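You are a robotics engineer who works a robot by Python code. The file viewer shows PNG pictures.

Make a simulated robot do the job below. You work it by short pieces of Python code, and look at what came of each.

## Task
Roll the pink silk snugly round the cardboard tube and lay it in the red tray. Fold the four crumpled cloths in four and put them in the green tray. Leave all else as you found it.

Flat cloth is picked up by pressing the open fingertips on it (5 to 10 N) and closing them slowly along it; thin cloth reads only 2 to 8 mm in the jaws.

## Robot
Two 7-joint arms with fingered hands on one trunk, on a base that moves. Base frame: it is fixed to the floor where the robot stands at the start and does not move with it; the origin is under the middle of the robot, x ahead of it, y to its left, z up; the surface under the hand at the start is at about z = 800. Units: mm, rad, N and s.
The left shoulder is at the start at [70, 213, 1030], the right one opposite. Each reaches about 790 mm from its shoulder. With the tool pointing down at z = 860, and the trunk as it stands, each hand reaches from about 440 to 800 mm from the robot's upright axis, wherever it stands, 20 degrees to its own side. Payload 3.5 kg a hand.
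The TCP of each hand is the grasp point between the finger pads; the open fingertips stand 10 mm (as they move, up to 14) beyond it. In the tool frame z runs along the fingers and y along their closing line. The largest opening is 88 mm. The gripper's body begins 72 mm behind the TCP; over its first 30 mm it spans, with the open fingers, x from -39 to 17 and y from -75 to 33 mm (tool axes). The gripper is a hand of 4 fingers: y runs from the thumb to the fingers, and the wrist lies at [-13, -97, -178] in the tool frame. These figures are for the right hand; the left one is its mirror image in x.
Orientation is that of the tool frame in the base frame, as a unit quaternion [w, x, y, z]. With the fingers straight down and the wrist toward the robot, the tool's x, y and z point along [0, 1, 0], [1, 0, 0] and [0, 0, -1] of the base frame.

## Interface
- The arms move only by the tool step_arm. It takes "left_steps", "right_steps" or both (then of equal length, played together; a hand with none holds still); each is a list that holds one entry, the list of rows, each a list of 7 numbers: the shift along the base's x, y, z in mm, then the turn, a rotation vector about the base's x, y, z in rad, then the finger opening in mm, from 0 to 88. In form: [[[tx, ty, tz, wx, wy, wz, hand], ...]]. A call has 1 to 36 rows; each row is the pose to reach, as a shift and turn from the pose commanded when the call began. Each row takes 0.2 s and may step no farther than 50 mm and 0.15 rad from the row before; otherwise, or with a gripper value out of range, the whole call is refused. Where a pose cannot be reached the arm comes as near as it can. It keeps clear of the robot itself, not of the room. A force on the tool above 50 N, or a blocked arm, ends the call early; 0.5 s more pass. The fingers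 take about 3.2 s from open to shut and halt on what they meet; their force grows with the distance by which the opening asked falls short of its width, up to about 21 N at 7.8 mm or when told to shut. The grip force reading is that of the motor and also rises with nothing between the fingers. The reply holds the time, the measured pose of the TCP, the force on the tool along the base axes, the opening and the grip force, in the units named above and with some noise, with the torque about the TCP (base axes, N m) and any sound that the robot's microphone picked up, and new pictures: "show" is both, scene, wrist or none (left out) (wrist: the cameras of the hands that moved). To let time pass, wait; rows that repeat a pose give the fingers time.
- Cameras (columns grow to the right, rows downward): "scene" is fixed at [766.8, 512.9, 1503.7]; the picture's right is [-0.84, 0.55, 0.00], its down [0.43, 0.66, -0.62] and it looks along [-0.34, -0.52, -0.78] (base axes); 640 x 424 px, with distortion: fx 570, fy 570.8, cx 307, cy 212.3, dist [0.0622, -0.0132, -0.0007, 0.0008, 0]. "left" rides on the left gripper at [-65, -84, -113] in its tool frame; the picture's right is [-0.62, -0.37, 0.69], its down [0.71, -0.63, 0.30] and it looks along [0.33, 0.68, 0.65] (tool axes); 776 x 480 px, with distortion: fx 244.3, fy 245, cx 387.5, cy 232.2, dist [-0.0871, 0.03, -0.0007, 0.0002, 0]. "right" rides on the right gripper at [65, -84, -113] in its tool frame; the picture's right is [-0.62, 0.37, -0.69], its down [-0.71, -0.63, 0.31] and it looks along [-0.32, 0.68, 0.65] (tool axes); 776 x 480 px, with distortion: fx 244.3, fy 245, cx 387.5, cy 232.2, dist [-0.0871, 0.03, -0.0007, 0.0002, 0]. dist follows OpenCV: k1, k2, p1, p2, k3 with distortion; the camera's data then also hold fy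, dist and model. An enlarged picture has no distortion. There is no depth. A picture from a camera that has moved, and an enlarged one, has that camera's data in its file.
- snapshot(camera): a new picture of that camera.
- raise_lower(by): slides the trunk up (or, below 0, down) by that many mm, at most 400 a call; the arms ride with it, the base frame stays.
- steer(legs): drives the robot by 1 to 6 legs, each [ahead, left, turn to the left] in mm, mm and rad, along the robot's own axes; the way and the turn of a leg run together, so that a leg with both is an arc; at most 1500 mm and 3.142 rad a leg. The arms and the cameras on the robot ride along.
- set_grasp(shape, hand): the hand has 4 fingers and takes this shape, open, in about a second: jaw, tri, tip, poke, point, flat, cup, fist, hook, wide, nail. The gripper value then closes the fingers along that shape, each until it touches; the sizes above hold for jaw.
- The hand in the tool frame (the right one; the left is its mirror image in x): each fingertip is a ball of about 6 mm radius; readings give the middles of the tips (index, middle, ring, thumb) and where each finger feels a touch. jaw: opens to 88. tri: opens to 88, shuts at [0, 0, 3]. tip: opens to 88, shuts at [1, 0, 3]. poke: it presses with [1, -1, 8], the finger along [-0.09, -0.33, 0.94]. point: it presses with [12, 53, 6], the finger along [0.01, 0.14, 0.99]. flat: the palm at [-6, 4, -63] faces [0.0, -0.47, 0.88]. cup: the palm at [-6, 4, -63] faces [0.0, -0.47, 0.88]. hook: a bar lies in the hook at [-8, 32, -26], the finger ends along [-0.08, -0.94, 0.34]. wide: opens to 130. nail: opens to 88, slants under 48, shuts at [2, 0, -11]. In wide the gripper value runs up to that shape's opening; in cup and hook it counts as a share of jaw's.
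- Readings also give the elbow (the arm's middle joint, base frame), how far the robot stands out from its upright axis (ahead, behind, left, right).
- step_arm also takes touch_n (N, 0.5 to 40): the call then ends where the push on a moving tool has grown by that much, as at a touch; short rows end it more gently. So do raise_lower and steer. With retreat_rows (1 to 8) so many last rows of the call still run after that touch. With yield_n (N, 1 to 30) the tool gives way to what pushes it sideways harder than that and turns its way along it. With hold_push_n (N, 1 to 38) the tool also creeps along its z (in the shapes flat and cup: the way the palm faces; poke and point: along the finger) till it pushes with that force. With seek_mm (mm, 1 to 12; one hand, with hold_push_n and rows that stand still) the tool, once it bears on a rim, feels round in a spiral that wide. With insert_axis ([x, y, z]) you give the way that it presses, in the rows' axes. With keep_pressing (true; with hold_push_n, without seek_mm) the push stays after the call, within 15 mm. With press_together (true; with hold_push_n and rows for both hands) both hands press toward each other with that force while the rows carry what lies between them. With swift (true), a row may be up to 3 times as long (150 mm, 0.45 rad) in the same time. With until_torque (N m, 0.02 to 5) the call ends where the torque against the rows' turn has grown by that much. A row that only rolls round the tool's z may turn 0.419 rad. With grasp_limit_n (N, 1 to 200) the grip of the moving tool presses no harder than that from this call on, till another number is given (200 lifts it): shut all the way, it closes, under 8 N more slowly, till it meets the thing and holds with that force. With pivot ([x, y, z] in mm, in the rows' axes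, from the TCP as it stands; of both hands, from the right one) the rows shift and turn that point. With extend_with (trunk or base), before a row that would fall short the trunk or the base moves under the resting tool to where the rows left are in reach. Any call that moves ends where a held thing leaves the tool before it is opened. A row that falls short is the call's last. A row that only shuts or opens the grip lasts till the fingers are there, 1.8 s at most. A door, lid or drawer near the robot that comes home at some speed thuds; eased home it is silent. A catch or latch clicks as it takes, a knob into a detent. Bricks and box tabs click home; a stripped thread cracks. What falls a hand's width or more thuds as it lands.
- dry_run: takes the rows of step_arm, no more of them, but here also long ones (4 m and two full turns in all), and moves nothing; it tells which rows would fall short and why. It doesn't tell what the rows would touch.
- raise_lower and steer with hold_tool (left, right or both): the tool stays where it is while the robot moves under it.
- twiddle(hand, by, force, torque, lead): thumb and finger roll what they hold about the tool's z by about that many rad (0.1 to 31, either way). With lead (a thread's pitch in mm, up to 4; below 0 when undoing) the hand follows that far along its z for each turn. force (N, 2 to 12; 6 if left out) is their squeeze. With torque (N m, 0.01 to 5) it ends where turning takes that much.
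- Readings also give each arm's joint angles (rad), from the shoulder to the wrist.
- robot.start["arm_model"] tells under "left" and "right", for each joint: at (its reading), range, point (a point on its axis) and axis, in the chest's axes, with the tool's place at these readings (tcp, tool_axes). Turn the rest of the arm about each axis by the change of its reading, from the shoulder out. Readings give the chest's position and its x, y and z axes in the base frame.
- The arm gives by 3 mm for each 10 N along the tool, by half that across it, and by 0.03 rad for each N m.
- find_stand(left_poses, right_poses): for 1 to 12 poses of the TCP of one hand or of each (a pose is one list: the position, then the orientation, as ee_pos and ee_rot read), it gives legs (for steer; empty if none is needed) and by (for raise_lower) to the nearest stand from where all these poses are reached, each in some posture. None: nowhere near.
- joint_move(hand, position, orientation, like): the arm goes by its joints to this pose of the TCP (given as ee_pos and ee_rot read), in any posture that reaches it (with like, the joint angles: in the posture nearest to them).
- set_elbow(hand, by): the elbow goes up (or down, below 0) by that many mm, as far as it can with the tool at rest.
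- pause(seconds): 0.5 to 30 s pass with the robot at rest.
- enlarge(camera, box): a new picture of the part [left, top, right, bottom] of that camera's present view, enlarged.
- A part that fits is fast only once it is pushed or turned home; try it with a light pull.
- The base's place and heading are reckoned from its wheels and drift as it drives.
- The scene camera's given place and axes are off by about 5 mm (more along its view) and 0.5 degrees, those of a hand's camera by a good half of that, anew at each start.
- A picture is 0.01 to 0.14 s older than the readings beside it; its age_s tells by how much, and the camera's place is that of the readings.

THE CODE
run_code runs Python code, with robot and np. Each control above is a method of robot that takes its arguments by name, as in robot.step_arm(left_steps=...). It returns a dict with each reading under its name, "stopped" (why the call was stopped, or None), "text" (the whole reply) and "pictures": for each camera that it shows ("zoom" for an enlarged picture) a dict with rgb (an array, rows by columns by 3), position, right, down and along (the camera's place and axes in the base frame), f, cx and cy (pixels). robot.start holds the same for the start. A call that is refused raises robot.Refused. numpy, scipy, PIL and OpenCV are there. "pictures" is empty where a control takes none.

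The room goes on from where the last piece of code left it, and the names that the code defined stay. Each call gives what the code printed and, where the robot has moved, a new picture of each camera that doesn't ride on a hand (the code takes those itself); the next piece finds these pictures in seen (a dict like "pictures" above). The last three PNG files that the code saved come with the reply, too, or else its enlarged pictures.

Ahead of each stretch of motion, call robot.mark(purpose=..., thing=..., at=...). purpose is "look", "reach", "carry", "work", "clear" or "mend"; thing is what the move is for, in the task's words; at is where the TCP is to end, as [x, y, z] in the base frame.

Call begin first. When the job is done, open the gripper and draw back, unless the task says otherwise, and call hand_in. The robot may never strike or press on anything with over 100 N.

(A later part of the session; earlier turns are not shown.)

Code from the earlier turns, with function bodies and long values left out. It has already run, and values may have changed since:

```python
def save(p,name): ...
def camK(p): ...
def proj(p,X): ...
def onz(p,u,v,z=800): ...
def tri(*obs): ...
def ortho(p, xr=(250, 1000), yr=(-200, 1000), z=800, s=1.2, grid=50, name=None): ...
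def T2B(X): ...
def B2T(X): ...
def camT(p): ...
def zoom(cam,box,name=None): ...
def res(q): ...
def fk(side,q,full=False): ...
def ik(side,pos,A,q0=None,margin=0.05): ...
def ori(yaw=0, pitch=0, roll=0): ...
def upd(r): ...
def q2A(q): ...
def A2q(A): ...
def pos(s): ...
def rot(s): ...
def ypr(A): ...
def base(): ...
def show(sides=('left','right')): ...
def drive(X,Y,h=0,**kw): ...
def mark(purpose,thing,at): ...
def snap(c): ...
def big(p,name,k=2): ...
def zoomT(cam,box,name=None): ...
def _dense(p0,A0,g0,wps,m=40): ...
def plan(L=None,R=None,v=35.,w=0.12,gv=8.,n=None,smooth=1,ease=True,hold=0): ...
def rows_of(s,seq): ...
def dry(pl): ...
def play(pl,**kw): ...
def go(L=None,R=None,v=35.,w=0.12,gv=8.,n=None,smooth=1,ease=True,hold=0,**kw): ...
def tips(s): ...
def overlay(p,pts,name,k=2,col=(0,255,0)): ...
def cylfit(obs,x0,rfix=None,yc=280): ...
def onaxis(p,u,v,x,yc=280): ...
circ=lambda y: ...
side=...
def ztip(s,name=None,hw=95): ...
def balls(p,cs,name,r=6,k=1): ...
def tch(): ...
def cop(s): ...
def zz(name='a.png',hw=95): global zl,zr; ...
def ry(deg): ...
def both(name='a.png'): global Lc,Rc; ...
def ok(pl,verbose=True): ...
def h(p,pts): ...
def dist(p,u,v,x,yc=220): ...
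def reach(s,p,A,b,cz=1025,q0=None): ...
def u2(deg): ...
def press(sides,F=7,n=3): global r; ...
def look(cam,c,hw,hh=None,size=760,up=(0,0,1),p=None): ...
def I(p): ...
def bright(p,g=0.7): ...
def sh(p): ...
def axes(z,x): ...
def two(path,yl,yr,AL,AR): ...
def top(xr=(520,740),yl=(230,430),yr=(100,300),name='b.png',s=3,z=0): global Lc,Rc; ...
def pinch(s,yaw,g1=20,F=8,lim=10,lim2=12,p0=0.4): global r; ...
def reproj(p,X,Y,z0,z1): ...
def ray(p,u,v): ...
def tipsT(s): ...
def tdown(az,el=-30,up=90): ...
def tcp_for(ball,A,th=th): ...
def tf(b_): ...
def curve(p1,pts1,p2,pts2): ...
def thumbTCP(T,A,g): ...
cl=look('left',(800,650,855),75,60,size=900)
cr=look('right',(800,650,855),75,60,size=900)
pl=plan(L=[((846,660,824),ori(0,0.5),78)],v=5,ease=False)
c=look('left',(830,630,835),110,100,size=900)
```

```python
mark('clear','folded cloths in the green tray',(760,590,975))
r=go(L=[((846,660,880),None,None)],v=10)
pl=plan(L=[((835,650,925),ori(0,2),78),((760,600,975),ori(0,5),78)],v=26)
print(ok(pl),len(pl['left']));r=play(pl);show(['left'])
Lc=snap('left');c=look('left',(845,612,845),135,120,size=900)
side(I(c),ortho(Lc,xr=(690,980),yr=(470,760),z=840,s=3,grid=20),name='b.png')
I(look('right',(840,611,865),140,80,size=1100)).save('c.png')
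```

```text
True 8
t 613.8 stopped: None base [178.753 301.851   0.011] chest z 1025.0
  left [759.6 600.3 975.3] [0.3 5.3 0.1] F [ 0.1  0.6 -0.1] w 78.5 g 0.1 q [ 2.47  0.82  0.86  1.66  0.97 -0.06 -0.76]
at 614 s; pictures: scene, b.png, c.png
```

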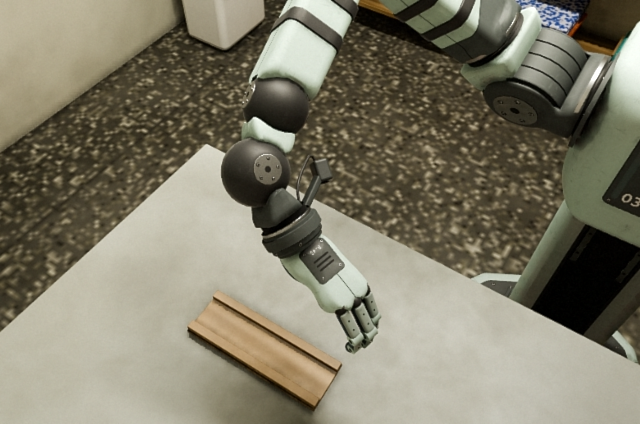

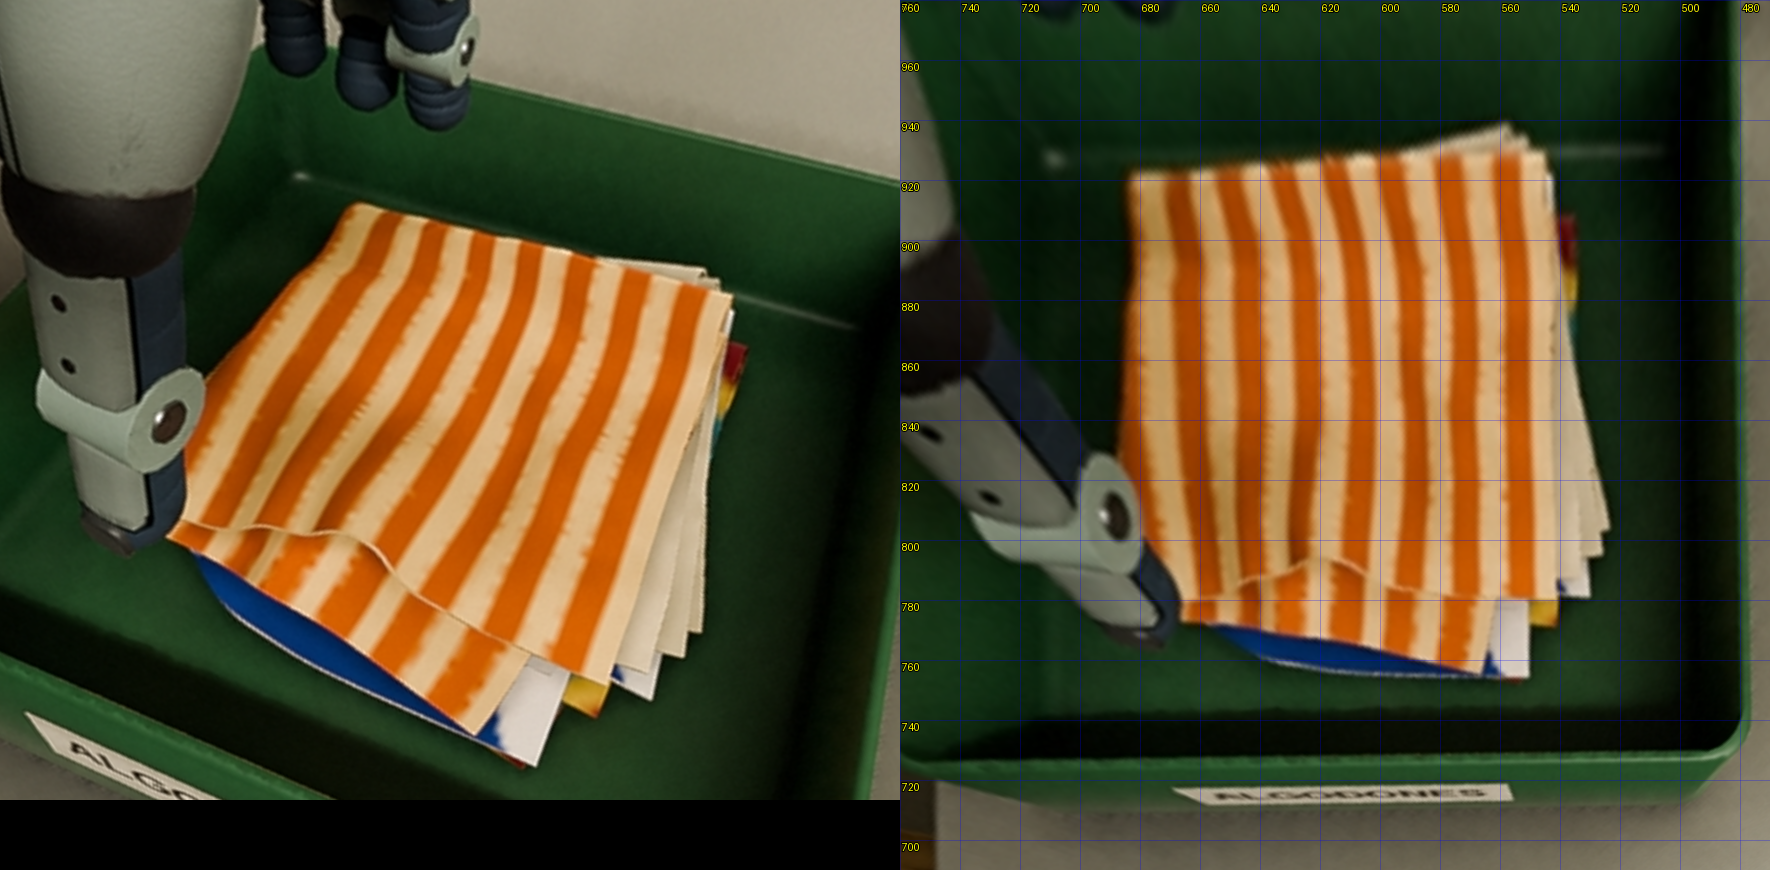

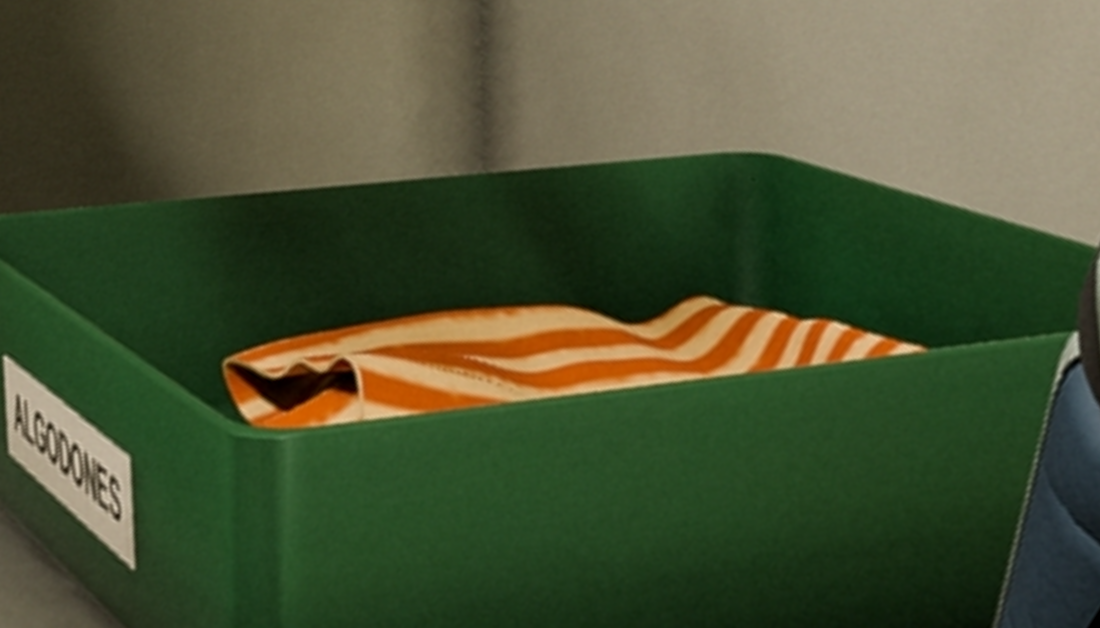

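```python
both('a.png')
c1=look('left',(927,250,835),200,110,size=940);c2=look('right',(927,200,835),220,120,size=940)
side(I(c1),I(c2),name='b.png')
c3=look('left',(927,370,835),65,50,size=900);c4=look('right',(927,70,835),70,54,size=900)
side(I(c3),I(c4),name='c.png')
```

```text
at 614 s; pictures: a.png, b.png, c.png
```

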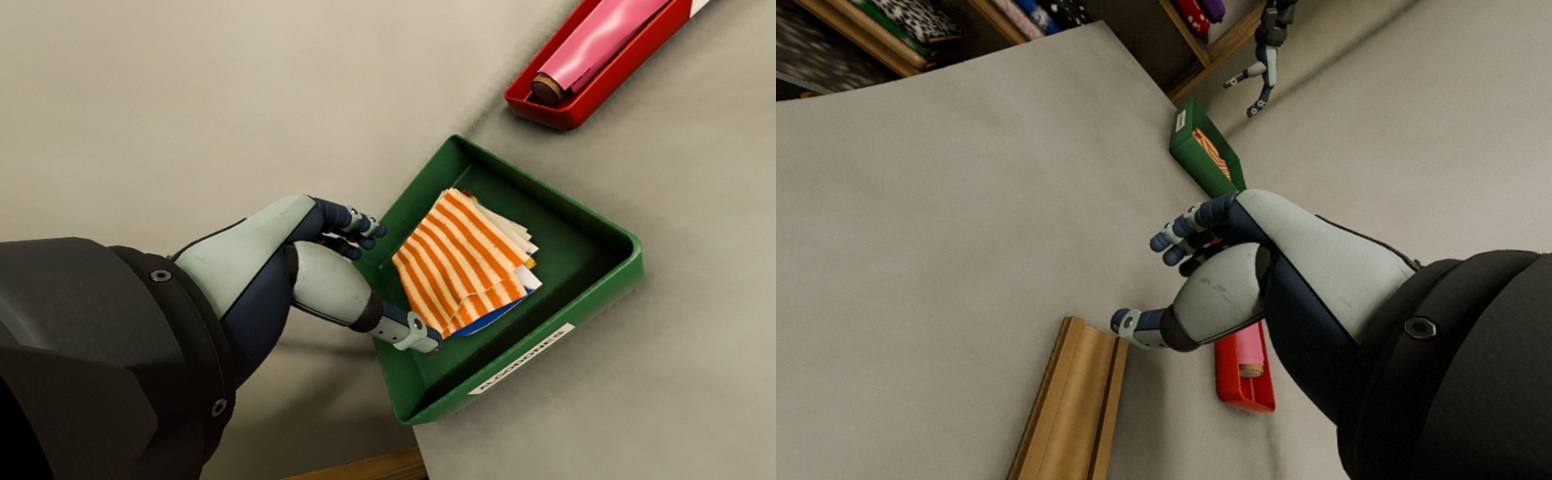

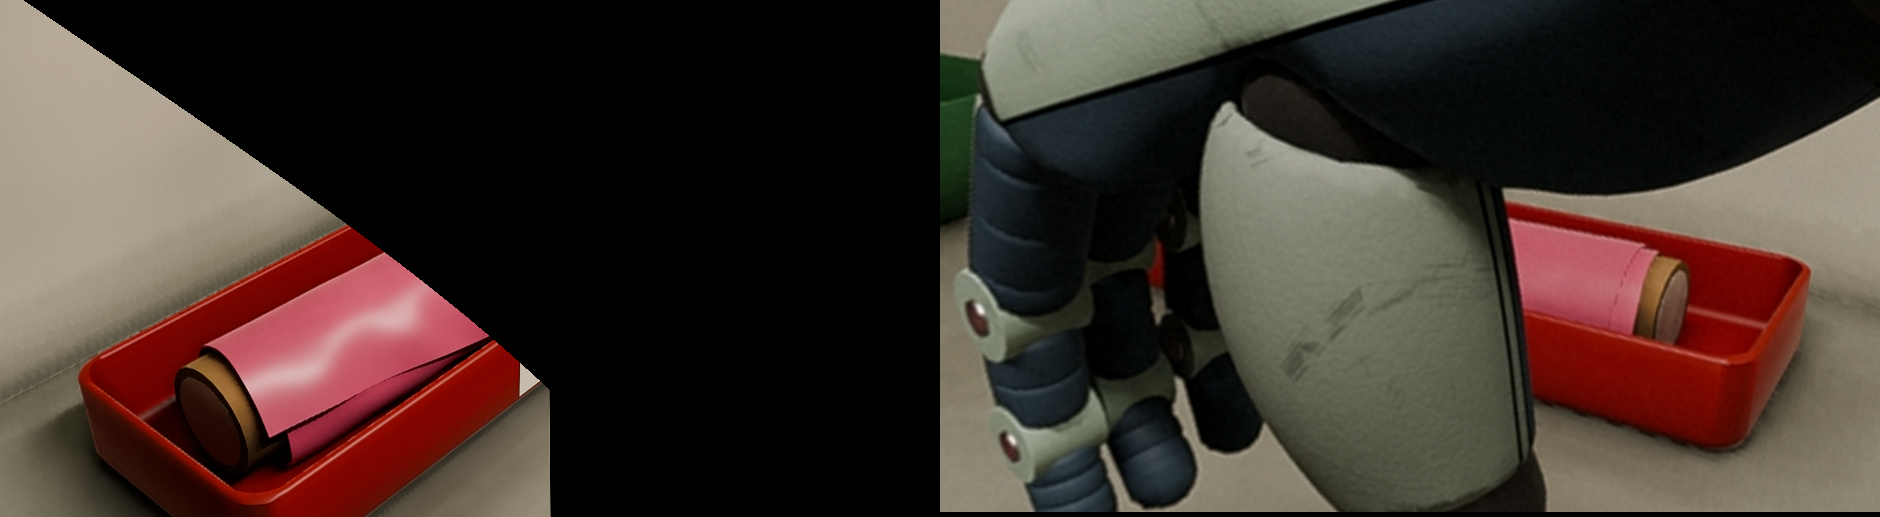

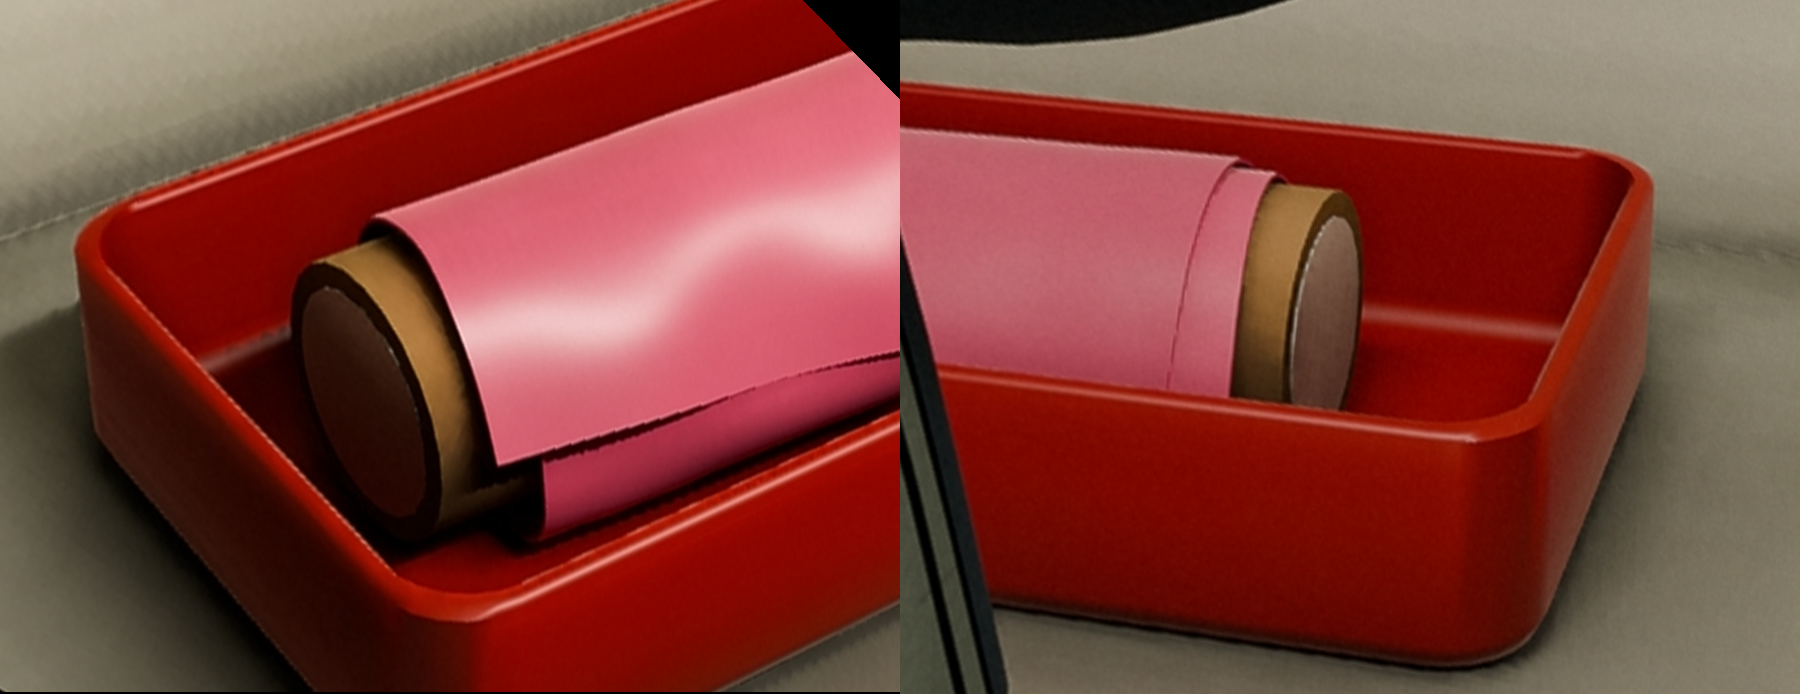

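```python
mark('clear','trays',(650,530,1000))
pl=plan(L=[((650,530,1000),ori(-8,10),85)],R=[((595,45,965),ori(58,10),85)],v=26,gv=7)
print(ok(pl),len(pl['left']));r=play(pl);show(['left','right'])
both('a.png')
c1=look('left',(845,612,845),160,120,size=900);c2=look('left',(927,215,835),210,140,size=900)
side(I(c1),I(c2),name='b.png')
```

```text
True 8
t 615.9 stopped: None base [178.753 301.851   0.011] chest z 1024.2
  left [ 650.   529.6 1000.4] [-8.1  9.9 -0.2] F [ 0.4  0.8 -0.2] w 80.3 g 0.0 q [ 2.73  0.98  0.96  2.19  1.1  -0.01 -0.51]
  right [594.8  44.9 965.1] [58.3 10.  -0. ] F [ 0.4  0.  -0.2] w 79.7 g 0.0 q [ 2.97  1.31  0.56  2.08  0.86 -0.6  -1.55]
at 616 s; pictures: scene, a.png, b.png
```

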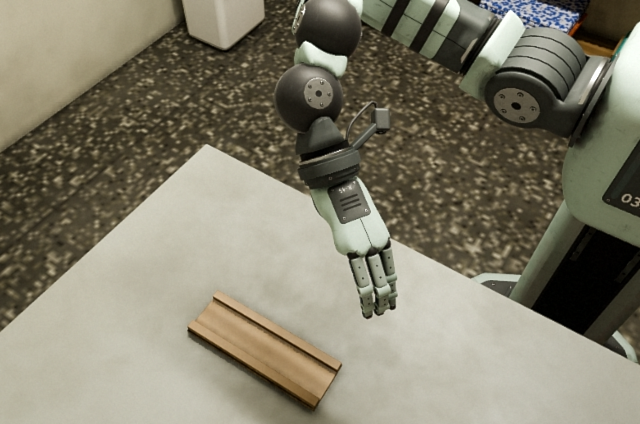

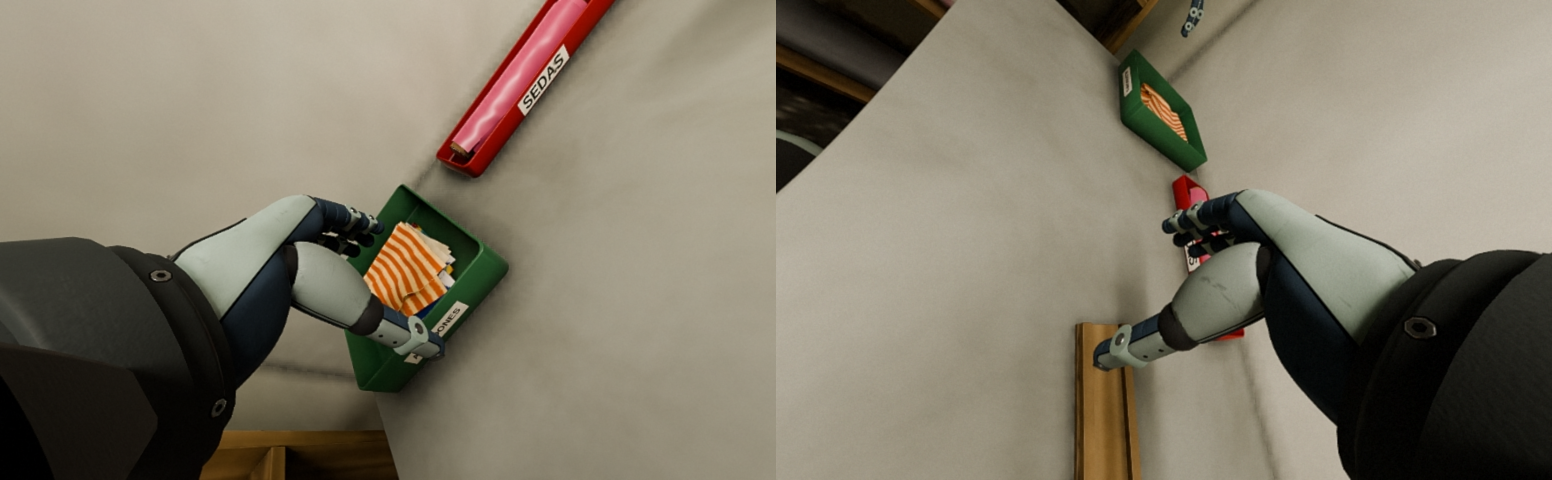

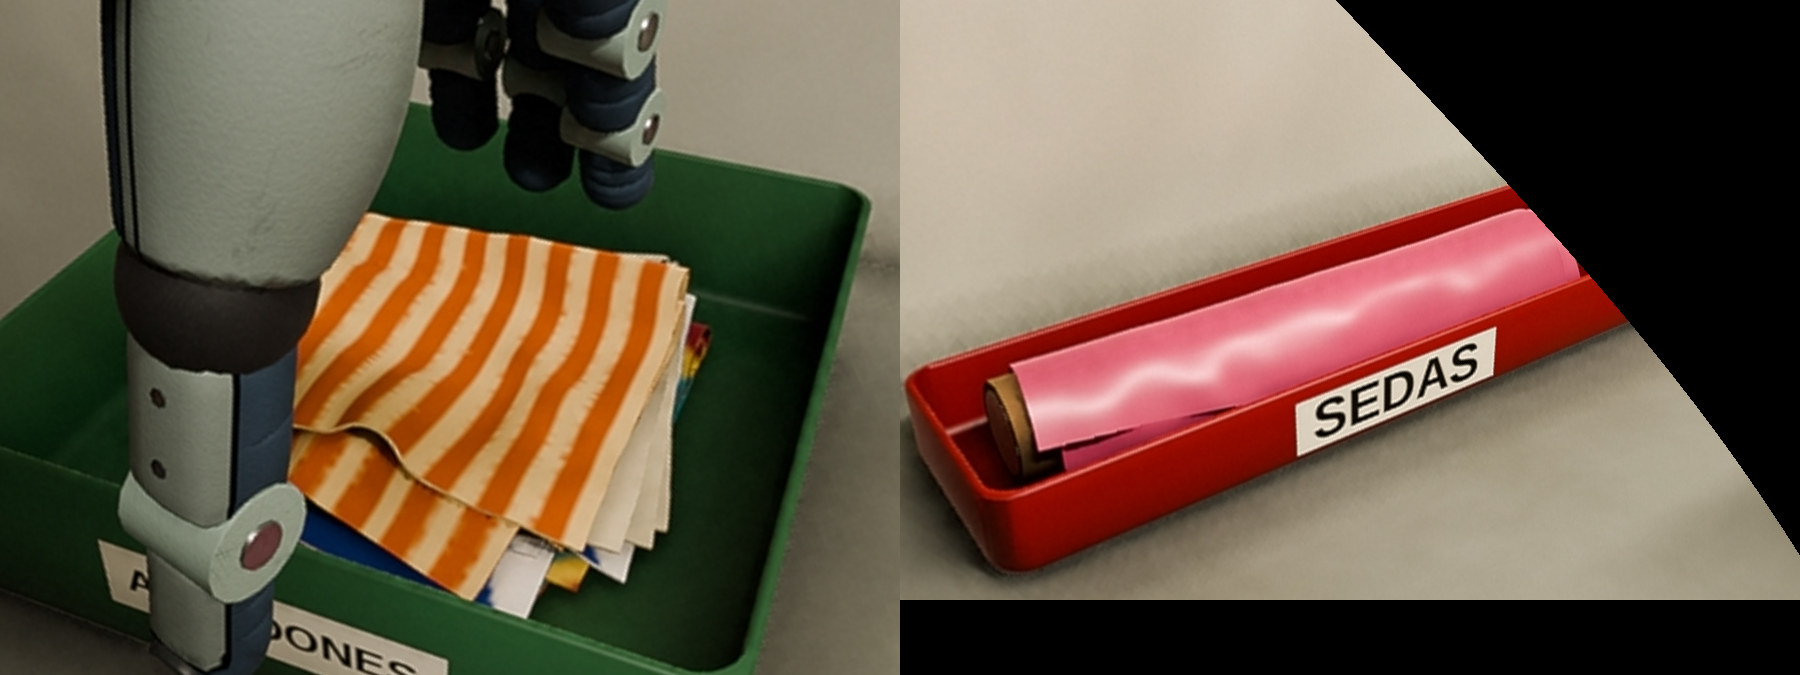

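Request:
hand_in()

```text
Handed in.
```

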